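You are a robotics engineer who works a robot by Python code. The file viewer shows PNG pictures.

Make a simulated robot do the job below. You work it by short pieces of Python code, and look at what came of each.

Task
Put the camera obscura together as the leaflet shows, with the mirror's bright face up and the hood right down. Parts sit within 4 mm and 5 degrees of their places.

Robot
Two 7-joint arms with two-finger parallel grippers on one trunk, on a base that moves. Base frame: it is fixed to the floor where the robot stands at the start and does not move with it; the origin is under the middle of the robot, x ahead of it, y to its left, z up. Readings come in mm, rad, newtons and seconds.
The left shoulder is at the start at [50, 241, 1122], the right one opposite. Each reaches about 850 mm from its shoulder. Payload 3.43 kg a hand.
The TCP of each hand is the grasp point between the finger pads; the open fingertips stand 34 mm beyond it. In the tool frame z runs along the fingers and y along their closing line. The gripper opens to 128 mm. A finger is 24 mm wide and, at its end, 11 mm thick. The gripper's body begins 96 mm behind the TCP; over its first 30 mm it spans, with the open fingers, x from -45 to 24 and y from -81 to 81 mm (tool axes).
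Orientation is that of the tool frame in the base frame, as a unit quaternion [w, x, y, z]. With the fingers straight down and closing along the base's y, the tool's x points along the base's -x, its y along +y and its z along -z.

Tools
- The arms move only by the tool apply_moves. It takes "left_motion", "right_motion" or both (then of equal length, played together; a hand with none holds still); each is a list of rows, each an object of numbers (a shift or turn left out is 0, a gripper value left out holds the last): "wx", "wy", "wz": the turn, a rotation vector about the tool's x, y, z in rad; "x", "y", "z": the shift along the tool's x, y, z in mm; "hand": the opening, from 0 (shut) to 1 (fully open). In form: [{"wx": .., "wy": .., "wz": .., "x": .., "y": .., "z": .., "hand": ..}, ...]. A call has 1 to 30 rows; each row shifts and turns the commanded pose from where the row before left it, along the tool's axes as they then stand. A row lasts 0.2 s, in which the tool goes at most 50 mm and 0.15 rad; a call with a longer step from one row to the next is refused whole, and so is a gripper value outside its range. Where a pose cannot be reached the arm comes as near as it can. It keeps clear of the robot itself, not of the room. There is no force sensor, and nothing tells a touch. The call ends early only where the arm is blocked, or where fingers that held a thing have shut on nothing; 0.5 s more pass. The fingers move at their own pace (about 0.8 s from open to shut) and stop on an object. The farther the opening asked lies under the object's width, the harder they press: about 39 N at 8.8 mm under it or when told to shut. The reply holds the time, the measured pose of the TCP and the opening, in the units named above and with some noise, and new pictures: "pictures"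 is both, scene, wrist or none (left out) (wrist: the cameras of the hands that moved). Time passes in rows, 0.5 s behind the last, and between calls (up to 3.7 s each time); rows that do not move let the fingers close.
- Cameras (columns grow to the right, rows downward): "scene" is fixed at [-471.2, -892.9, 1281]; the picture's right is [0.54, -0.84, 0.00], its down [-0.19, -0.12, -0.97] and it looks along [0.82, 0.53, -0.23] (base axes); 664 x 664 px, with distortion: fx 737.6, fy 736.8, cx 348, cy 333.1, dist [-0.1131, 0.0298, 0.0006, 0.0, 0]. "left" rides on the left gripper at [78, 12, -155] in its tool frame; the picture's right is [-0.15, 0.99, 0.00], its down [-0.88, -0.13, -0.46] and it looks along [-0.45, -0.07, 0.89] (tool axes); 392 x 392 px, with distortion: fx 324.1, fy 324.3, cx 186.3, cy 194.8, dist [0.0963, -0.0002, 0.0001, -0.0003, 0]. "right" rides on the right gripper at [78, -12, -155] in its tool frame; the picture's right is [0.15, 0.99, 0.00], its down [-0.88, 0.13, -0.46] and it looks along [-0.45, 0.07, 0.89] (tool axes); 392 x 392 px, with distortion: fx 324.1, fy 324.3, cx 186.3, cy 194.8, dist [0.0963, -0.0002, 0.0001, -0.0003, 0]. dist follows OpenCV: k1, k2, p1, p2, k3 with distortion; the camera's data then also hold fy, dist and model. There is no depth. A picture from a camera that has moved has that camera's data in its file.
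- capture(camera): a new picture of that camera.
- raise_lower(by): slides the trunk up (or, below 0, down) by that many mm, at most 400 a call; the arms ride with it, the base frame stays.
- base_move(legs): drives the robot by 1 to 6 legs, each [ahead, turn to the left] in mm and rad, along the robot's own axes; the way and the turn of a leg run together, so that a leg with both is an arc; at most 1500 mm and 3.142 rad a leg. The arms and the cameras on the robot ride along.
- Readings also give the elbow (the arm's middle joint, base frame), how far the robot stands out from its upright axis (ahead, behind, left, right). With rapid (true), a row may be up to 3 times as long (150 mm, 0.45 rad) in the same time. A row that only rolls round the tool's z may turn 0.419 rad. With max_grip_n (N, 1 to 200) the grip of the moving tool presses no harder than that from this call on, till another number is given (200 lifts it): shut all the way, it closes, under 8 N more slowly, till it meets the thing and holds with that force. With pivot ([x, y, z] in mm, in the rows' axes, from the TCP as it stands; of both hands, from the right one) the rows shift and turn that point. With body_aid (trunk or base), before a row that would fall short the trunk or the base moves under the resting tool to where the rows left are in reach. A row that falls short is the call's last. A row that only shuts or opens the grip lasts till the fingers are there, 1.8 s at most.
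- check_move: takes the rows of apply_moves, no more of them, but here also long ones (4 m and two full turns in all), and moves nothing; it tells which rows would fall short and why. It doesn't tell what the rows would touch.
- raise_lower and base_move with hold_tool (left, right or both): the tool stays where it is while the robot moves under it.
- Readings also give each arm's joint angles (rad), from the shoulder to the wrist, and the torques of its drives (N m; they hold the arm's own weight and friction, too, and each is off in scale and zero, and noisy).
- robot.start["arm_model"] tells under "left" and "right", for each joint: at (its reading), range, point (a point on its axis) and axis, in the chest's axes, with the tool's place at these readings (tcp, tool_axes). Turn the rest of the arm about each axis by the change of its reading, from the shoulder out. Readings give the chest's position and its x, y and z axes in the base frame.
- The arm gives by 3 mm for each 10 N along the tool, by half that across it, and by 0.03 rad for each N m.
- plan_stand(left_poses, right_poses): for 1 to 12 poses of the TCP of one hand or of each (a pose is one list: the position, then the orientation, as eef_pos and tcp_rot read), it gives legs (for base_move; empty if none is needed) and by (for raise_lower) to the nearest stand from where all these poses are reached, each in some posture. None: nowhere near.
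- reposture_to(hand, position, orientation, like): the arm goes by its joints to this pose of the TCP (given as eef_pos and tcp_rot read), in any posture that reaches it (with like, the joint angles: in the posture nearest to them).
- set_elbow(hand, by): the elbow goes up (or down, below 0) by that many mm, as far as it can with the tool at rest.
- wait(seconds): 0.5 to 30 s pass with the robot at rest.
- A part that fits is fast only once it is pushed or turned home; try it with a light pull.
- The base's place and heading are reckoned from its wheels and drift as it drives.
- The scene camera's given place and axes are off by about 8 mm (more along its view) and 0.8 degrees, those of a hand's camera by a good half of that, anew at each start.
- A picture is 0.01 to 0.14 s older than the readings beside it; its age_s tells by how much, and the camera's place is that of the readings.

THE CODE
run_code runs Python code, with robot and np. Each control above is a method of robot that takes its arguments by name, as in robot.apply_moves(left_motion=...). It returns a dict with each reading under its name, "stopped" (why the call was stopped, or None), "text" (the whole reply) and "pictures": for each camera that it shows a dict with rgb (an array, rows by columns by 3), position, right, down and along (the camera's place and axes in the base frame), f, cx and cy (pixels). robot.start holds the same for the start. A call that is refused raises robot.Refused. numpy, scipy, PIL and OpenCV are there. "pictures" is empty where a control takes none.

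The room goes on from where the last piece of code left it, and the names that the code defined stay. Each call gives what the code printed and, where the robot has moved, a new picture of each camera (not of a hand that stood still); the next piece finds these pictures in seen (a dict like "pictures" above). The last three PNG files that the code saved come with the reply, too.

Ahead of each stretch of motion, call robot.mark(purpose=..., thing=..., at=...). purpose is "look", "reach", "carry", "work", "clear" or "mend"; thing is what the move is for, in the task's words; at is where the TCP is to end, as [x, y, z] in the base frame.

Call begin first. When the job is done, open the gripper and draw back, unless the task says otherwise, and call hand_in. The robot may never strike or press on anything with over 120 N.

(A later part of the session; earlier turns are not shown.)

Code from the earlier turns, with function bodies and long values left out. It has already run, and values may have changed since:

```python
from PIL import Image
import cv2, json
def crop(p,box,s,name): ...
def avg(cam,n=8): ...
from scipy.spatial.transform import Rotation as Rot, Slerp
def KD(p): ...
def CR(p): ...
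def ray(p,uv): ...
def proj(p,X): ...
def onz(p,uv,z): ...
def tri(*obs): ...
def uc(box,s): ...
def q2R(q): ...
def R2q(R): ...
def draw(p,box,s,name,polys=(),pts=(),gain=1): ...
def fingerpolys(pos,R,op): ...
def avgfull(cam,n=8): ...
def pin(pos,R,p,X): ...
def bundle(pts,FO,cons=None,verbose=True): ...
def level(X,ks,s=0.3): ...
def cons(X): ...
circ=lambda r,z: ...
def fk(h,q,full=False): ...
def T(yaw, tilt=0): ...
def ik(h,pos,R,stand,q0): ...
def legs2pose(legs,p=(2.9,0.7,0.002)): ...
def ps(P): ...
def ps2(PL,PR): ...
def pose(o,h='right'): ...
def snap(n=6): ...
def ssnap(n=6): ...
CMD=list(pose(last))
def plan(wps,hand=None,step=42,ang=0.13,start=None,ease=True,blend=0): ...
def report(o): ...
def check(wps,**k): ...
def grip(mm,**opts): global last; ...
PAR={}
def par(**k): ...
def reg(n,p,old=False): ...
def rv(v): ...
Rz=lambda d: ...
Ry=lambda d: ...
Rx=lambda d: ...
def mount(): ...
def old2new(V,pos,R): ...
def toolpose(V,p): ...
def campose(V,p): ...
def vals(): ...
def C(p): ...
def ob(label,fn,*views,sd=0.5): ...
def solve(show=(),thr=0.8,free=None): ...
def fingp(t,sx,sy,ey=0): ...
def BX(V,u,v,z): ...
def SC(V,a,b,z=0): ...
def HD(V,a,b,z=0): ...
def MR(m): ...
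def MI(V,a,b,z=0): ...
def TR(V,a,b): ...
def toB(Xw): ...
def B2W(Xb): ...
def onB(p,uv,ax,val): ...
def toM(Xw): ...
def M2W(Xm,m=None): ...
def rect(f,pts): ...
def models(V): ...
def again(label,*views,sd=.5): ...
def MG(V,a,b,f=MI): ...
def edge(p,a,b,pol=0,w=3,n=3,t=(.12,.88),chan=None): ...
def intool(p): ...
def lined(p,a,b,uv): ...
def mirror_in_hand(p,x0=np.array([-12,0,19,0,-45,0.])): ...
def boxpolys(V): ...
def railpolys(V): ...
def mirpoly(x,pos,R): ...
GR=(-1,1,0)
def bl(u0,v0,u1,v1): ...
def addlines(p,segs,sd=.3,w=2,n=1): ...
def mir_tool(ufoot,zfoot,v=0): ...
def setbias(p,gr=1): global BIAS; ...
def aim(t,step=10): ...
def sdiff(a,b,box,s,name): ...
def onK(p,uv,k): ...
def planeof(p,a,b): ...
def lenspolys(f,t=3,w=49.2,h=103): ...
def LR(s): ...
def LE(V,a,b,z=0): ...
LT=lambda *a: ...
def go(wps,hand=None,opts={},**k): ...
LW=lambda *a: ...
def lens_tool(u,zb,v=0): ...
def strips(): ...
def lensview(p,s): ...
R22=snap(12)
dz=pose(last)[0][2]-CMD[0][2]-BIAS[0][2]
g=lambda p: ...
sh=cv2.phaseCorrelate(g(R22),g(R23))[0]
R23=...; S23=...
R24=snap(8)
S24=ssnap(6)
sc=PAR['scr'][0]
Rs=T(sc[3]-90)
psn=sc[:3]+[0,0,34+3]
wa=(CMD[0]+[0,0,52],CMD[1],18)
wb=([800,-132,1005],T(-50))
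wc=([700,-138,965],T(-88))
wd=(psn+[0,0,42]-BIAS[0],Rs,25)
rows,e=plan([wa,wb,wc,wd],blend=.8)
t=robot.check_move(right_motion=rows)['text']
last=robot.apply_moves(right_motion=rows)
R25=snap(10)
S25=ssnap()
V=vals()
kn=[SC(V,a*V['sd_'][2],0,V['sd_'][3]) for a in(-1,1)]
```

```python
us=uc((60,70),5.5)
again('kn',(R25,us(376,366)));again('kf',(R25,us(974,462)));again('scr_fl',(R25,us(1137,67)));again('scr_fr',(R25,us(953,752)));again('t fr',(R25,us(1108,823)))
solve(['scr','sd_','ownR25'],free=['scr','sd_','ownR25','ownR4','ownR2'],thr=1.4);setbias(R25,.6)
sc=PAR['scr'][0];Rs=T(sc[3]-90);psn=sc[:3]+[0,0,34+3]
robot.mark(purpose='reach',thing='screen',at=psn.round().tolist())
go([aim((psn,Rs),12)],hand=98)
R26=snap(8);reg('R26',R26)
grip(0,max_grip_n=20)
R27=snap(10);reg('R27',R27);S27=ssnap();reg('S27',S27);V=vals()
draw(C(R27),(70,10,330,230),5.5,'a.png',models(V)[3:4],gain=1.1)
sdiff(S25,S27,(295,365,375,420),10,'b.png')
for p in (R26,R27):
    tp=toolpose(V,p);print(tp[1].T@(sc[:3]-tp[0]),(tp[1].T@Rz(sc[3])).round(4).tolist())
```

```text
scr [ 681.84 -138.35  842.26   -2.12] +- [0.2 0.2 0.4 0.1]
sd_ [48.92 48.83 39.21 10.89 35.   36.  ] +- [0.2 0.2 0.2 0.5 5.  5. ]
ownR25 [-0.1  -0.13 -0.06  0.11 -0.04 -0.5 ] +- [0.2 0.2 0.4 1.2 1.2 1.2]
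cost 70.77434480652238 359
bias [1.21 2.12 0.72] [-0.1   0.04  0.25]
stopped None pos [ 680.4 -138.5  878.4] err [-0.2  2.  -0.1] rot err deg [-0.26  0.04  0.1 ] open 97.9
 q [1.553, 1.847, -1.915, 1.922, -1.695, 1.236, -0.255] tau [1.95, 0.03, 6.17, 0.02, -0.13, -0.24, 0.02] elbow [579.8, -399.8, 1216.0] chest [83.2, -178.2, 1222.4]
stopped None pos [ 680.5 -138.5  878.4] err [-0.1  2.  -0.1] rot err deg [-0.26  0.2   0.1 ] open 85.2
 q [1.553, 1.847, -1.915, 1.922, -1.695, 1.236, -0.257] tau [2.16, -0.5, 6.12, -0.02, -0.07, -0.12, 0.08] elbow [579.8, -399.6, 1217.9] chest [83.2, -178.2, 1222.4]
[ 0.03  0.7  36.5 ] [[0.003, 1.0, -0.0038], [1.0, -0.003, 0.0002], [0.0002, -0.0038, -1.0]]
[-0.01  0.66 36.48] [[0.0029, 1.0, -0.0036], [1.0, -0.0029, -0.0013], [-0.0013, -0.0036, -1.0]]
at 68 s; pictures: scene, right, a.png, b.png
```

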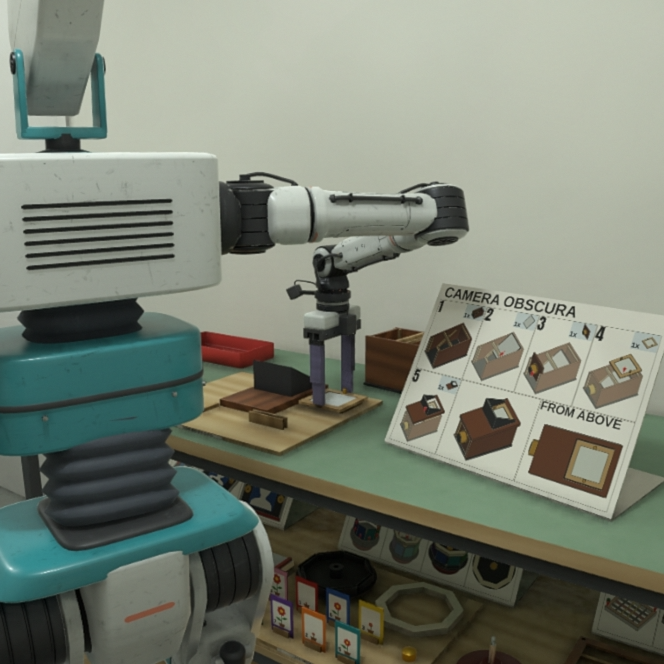

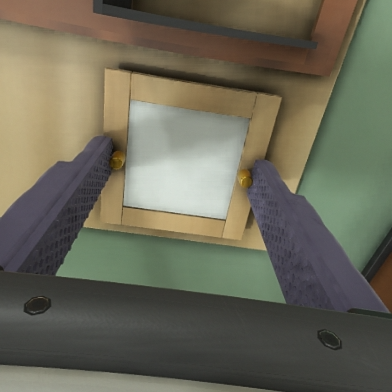

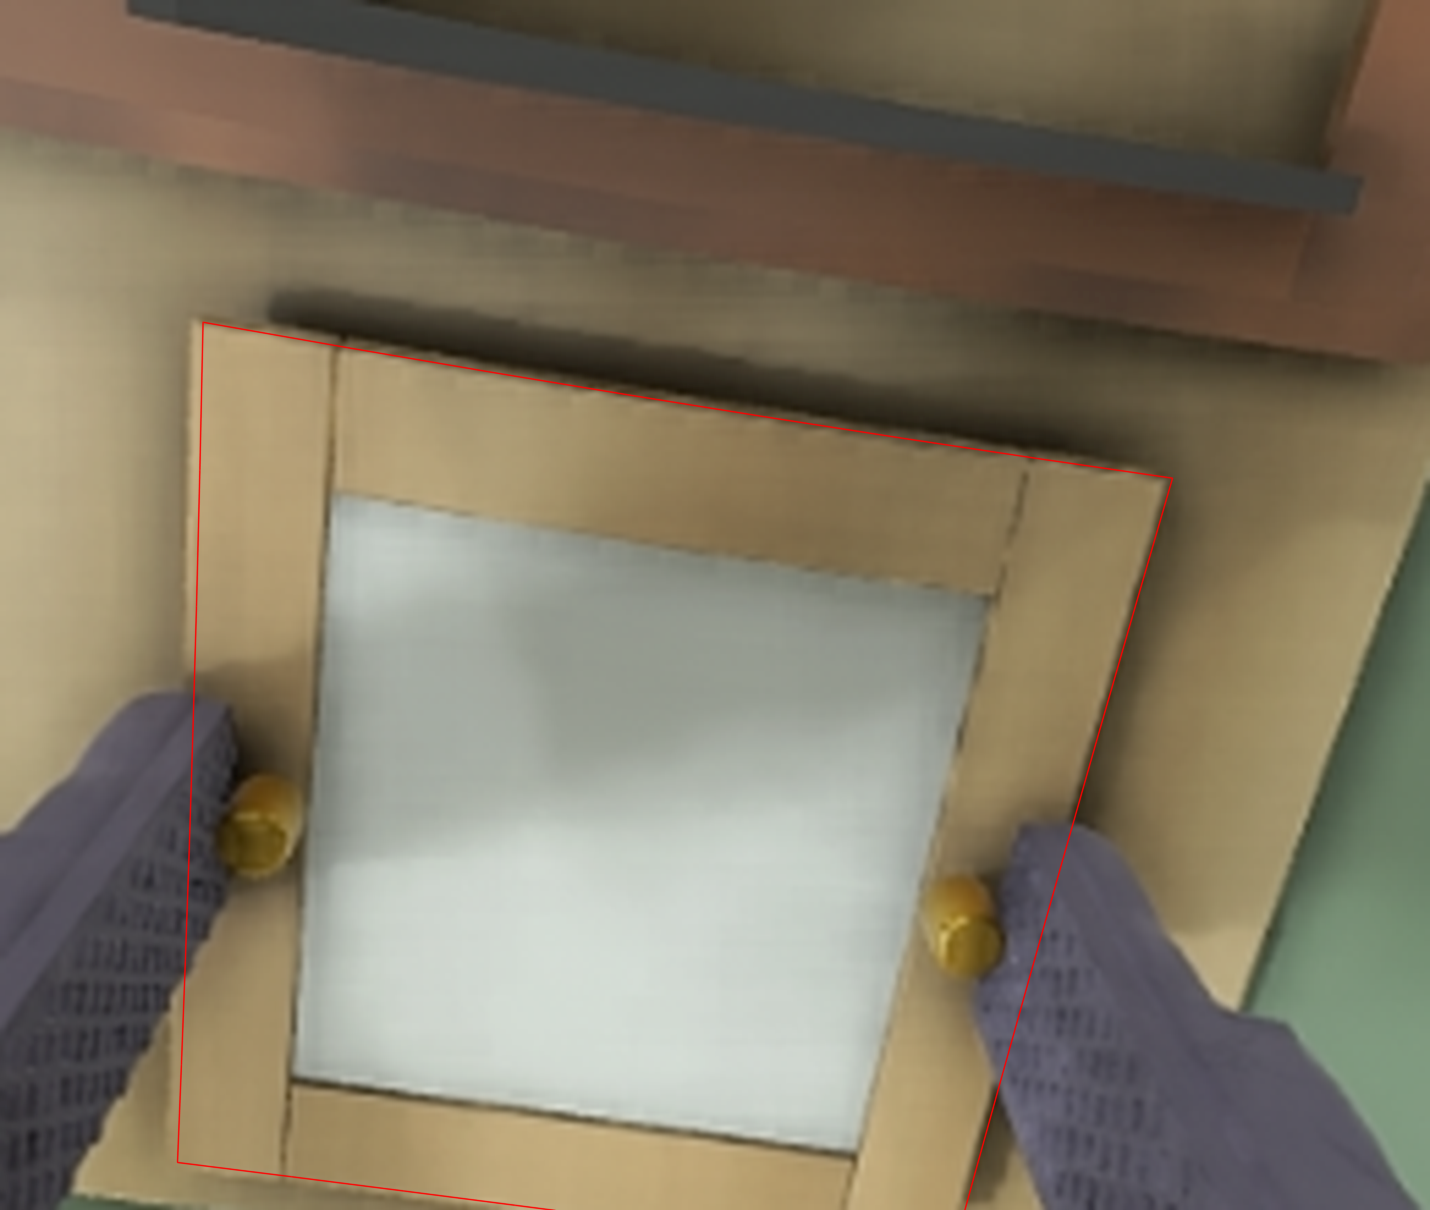

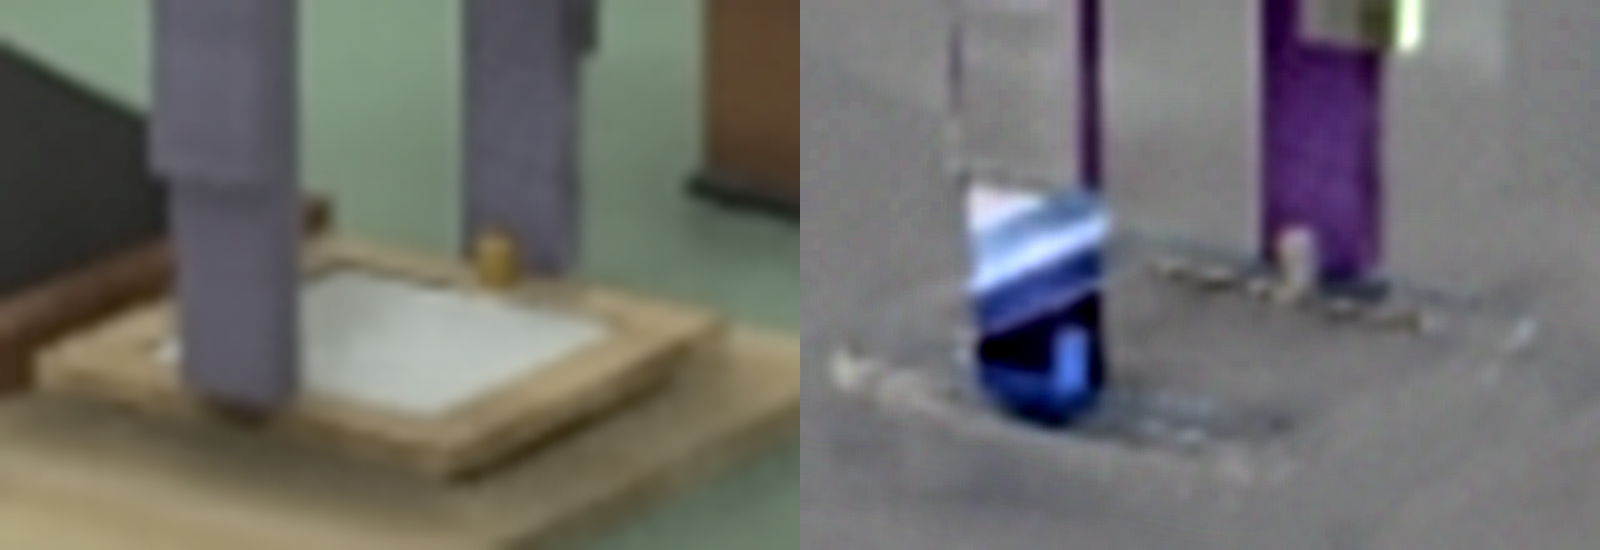

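```python
stl=np.array([0,0,36.5]);sR=np.array([[0.003,1,0],[1,-0.003,0],[0,0,-1.]]);sR=Rot.from_matrix(sR).as_matrix()
def scr_tool(u,z,v=0):
    Rt=Rz(PAR['box'][0][3]+90)@sR.T;return B2W([u,v,z])-Rt@stl,Rt
robot.mark(purpose='carry',thing='screen',at=scr_tool(133.4,-2)[0].round().tolist())
t=aim(scr_tool(133.4,12),8);t0=aim(scr_tool(130,27,-12),28)
go([(CMD[0]+[0,0,40],CMD[1],16),([735,-165,995],T(-94),28),t0,t],blend=1)
R28=snap(10);reg('R28',R28);S28=ssnap();reg('S28',S28);V=vals()
def scrview(p):
    V=vals();tp=toolpose(V,p);poly=[tp[0]+tp[1]@(stl+sR@[a*49,b*49,0]) for a,b in[(-1,-1),(-1,1),(1,1),(1,-1),(-1,-1)]];print(toB(poly[:4]))
    draw(C(p),(75,20,315,260),5.5,'a.png',gain=1.2);draw(C(p),(75,20,315,260),5.5,'b.png',boxpolys(V)+[poly]+strips(),gain=1.2)
scrview(R28)
```

```text
stopped None pos [ 891.9 -247.   978. ] err [ 2.3  2.6 -0.6] rot err deg [-0.1   0.04  0.43] open 85.2
 q [1.588, 1.655, -1.614, 0.885, -1.555, 1.552, -1.009] tau [2.73, -0.9, 5.21, -0.08, -0.05, -0.24, 0.14] elbow [608.9, -349.5, 1220.7] chest [83.5, -178.7, 1221.0]
[[181.85 -47.27  11.  ]
 [ 83.85 -47.65  10.88]
 [ 83.47  50.35  10.75]
 [181.47  50.73  10.88]]
at 71 s; pictures: scene, right, a.png, b.png
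```

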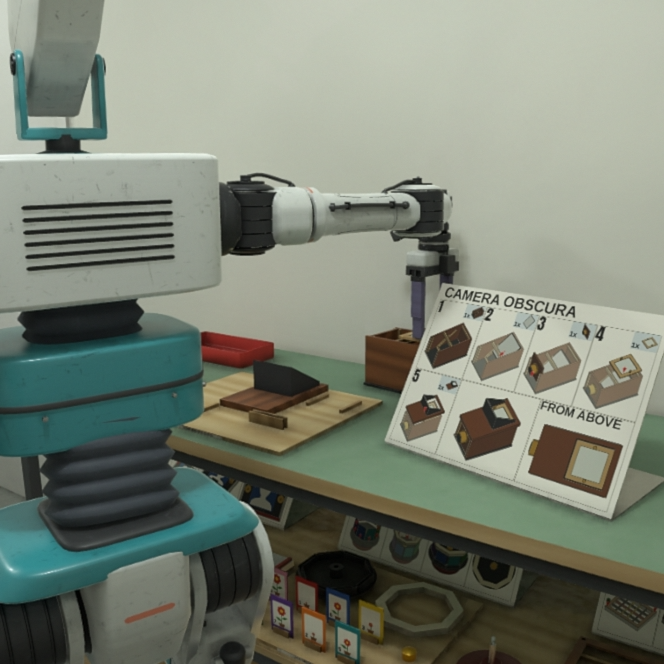

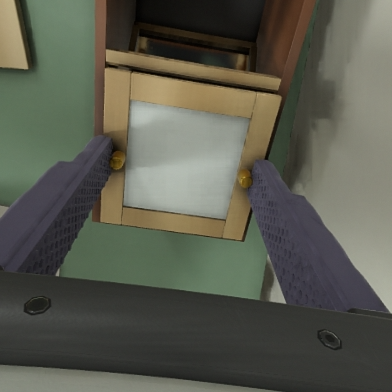

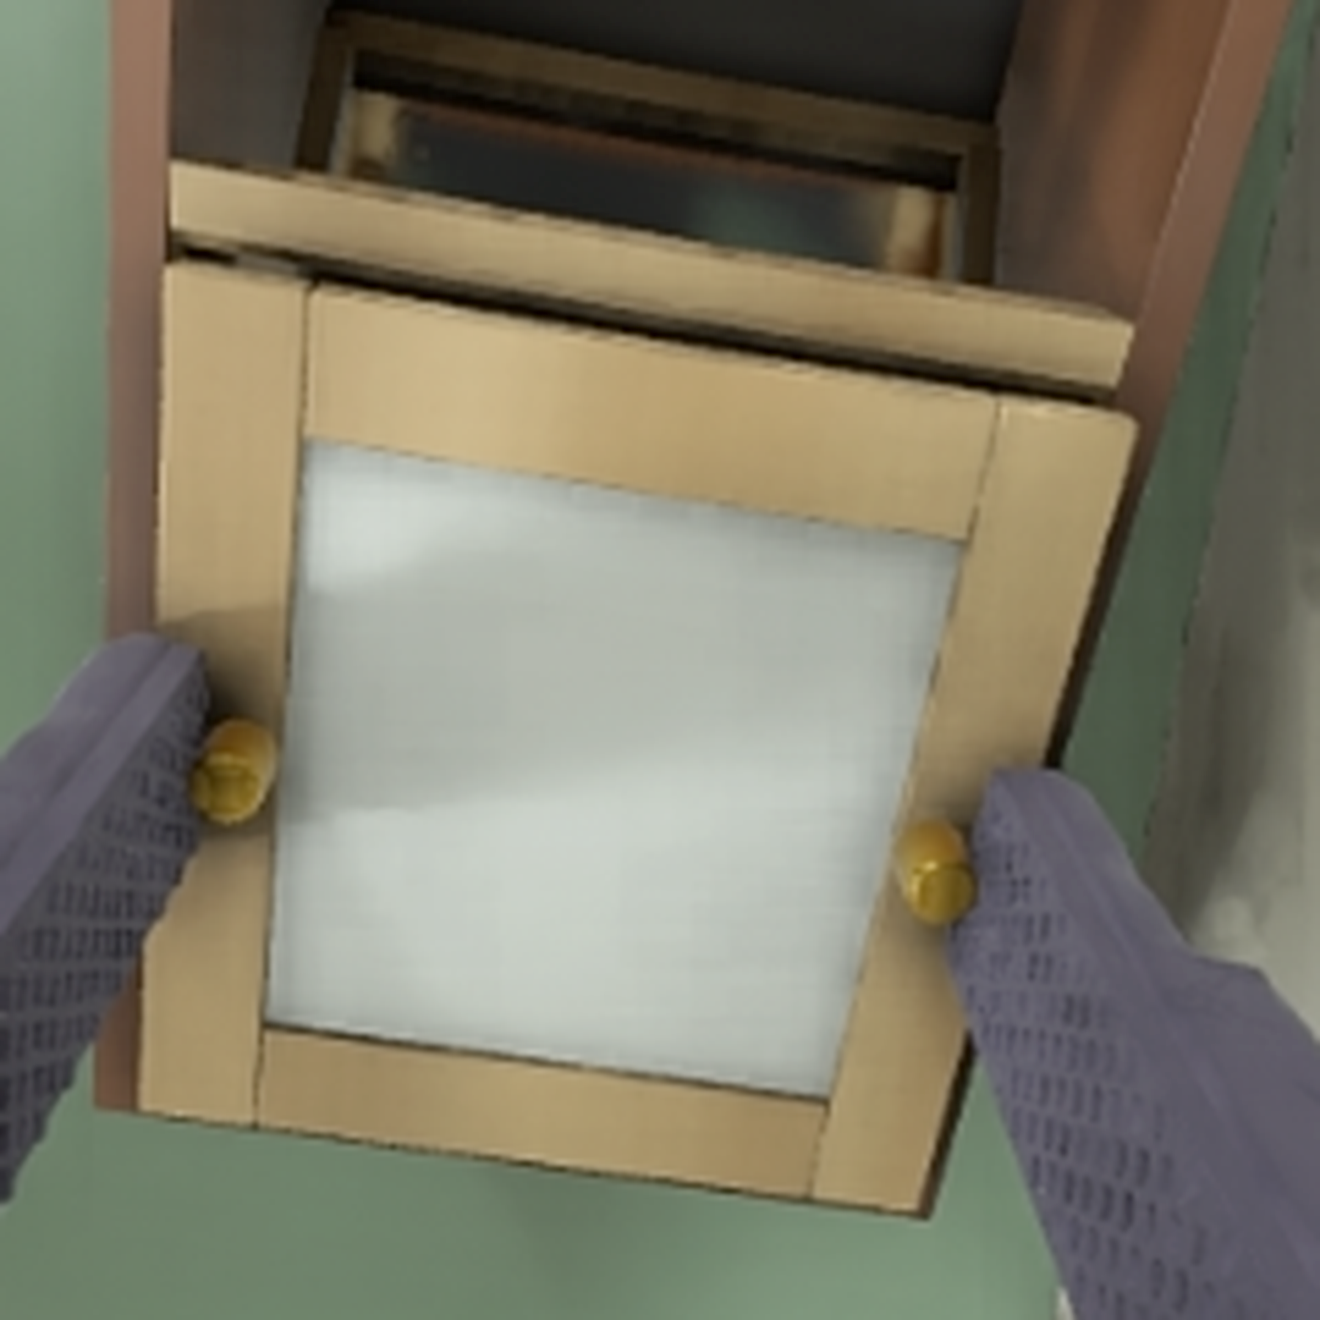

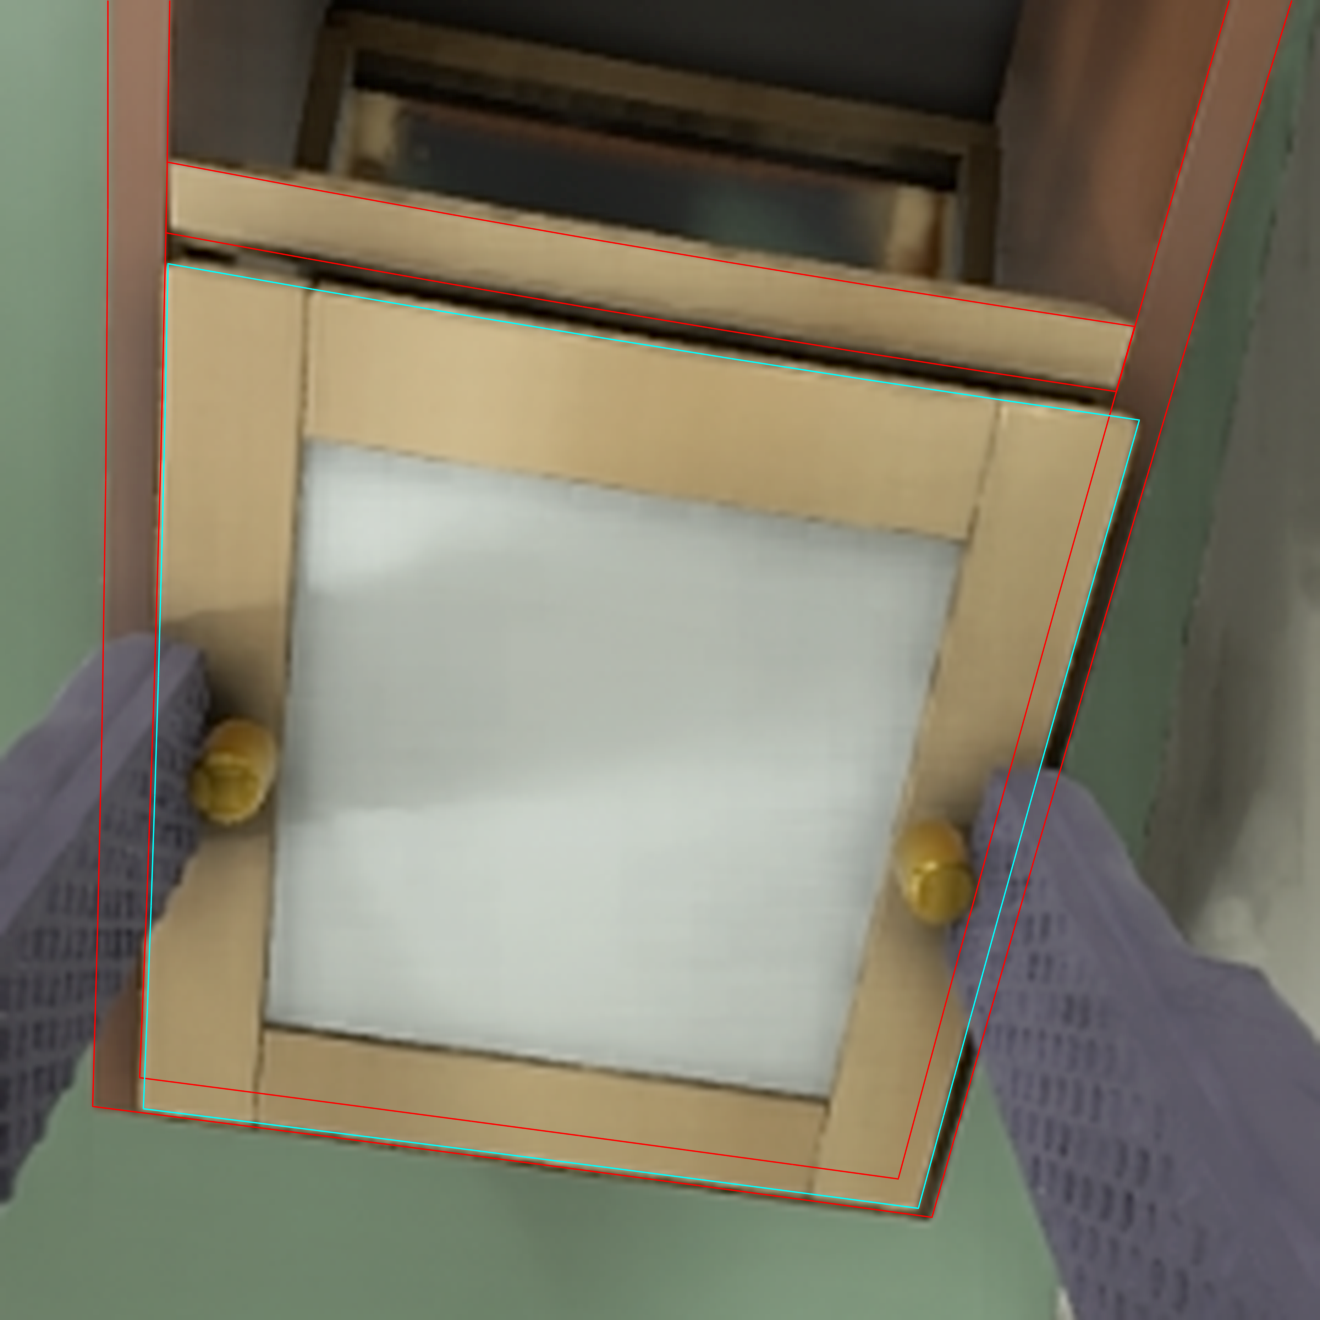

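```python
stl=np.array([0,-0.25,36.3])
addlines(R28,[(62,'-o',115,'-o',GR),(58,'-i',72,'-i'),(52,'o',110,'o',GR)]);again('b bn',(R28,uc((75,20),5.5)(94,1107)),sd=.3);again('b bf',(R28,uc((75,20),5.5)(932,1219)),sd=.3)
solve(['ownR28'],free=['ownR28'],thr=1.4);setbias(R28,.8)
go([aim(scr_tool(133.4,8.5),1.5),aim(scr_tool(133.4,-1.5),2.5)],ease=False)
R29=snap(10);reg('R29',R29);scrview(R29)
```

```text
ownR28 [-0.09  0.17 -0.08  0.23 -0.01  0.09] +- [0.1 0.2 0.2 1.2 1.1 0.9]
cost 70.14774750109721 366
bias [ 2.8   2.83 -0.48] [-0.13  0.11  0.38]
stopped None pos [ 890.2 -246.8  965.8] err [ 2.   3.6 -0.3] rot err deg [-0.2   0.2   0.07] open 85.2
 q [1.564, 1.66, -1.644, 0.899, -1.522, 1.51, -0.993] tau [2.72, -0.27, 5.57, -0.68, -0.12, -0.28, 0.11] elbow [608.4, -350.3, 1220.1] chest [83.3, -178.7, 1221.0]
[[182.34 -49.2   -0.48]
 [ 84.34 -48.71  -0.76]
 [ 84.83  49.29  -0.8 ]
 [182.82  48.8   -0.52]]
at 73 s; pictures: scene, right, a.png, b.png
```

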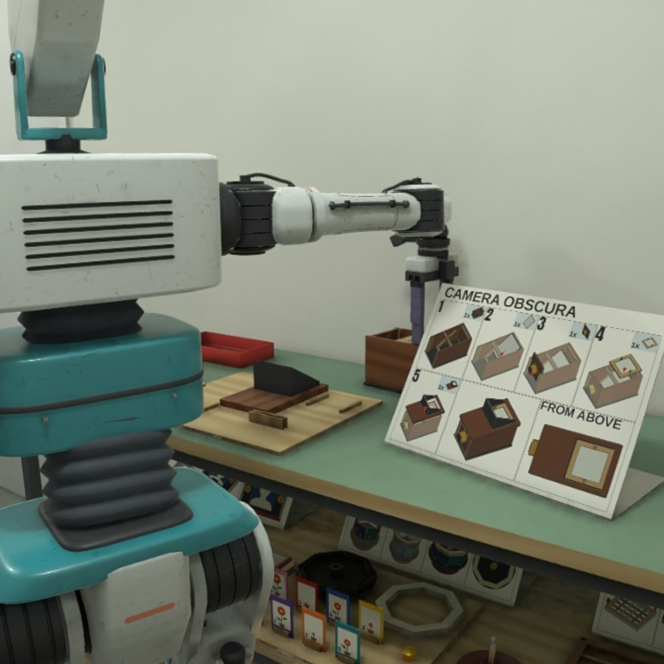

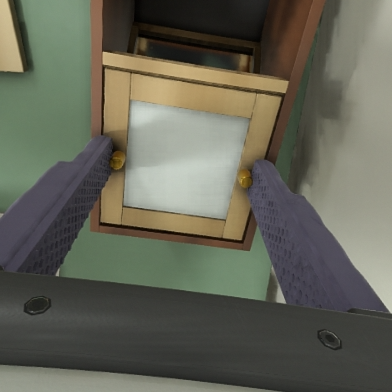

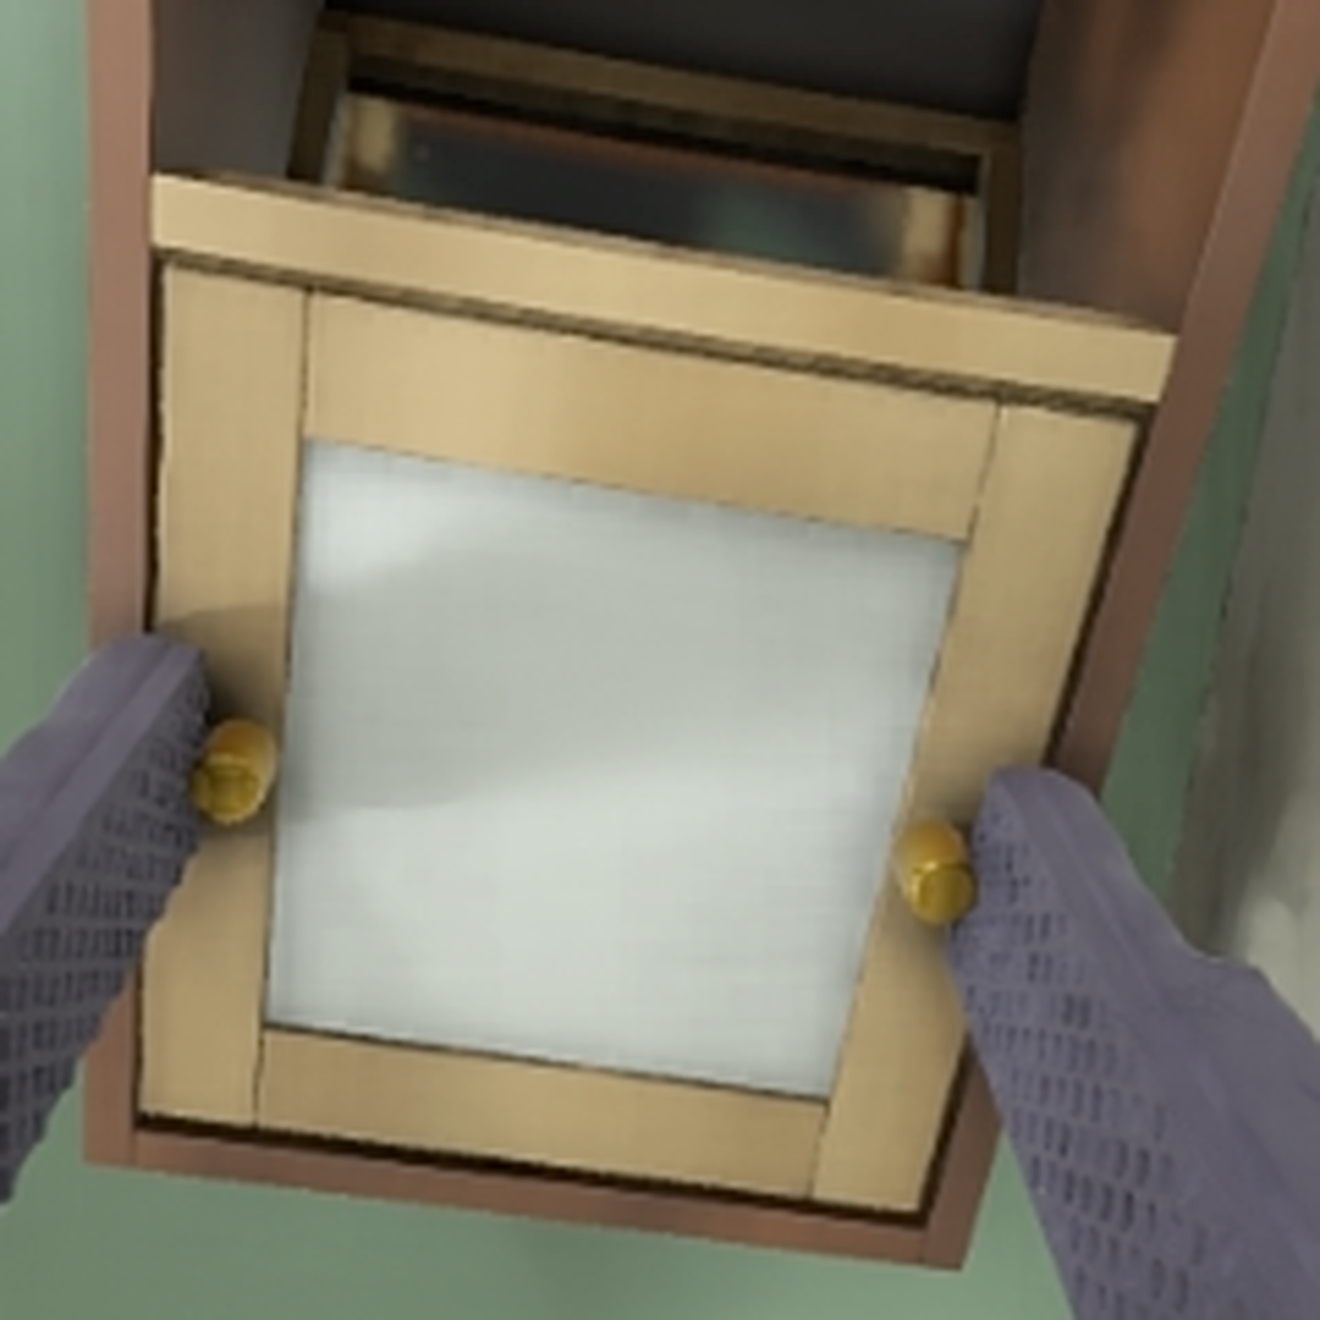

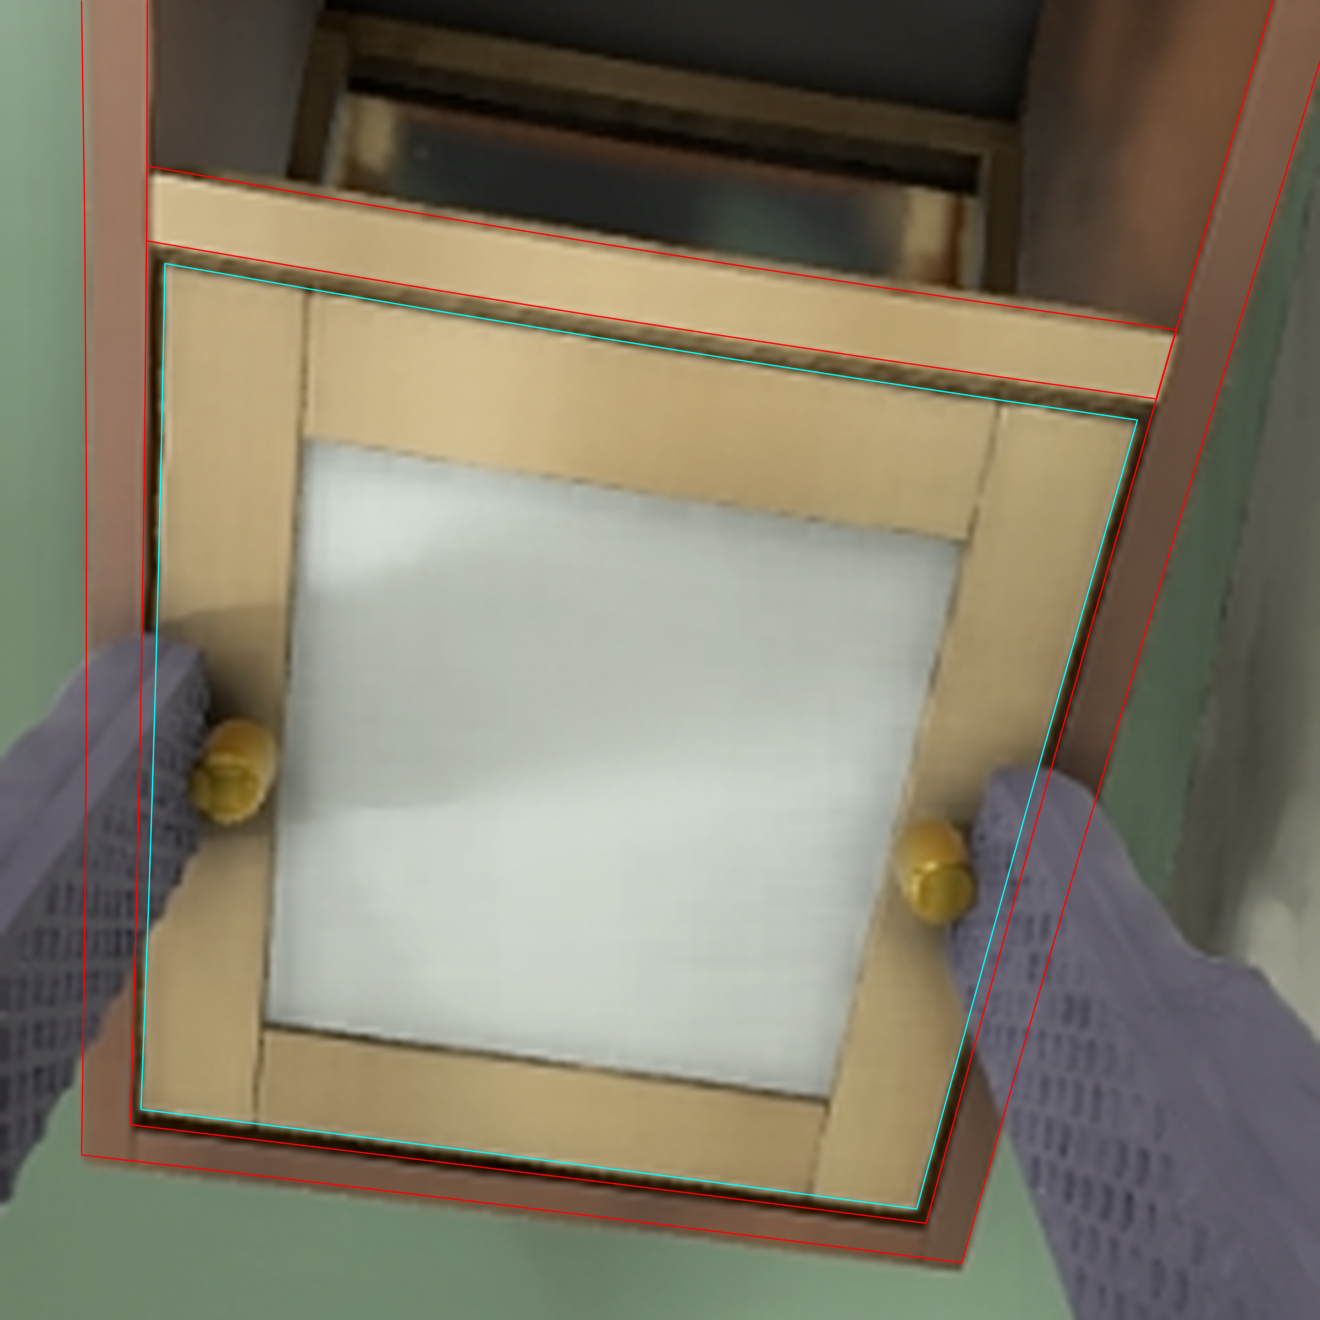

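```python
robot.mark(purpose='clear',thing='screen',at=(CMD[0]+[0,0,35]).round().tolist())
grip(98)
R30=snap(12);reg('R30',R30);S30=ssnap();reg('S30',S30)
draw(R30,(75,20,325,270),5.5,'c.png',gain=1.2)
V=vals();hd=PAR['hood'][0];ph=HD(V,3,0,63);Rh=T(hd[3])
robot.mark(purpose='reach',thing='hood',at=ph.round().tolist())
go([(CMD[0]+[0,0,32],CMD[1],14),([800,-140,1005],T(-60)),aim((ph+[8,-6,62],T(hd[3]-4)),35),aim((ph+[0,0,48],Rh),14)],hand=120,blend=.8)
R31=snap(10);reg('R31',R31);S31=ssnap();reg('S31',S31);V=vals()
draw(C(R31),(60,0,340,280),5,'a.png',models(V)[1:3],gain=1.5)
draw(C(S31),(205,315,345,425),9,'b.png',models(V)[1:3]+fingerpolys(*toolpose(V,R31),120),gain=1.5)
```

```text
stopped None pos [ 890.3 -246.9  965.8] err [ 2.1  3.5 -0.3] rot err deg [-0.2   0.2   0.07] open 98.3
 q [1.564, 1.662, -1.644, 0.899, -1.522, 1.51, -0.993] tau [2.97, -0.84, 5.06, -0.72, -0.04, -0.14, 0.07] elbow [606.6, -349.0, 1219.9] chest [83.5, -178.7, 1221.0]
stopped None pos [656.3 -13.9 953.5] err [ 0.5  3.2 -1.4] rot err deg [-0.01  0.22  0.33] open 120.3
 q [1.52, 1.532, -1.618, 1.874, -1.6, 1.475, -1.58] tau [6.13, 0.42, 6.58, -0.4, 0.02, -0.22, 0.05] elbow [621.9, -311.8, 1222.3] chest [82.5, -178.4, 1222.2]
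at 77 s; pictures: scene, right, c.png, a.png, b.png
```

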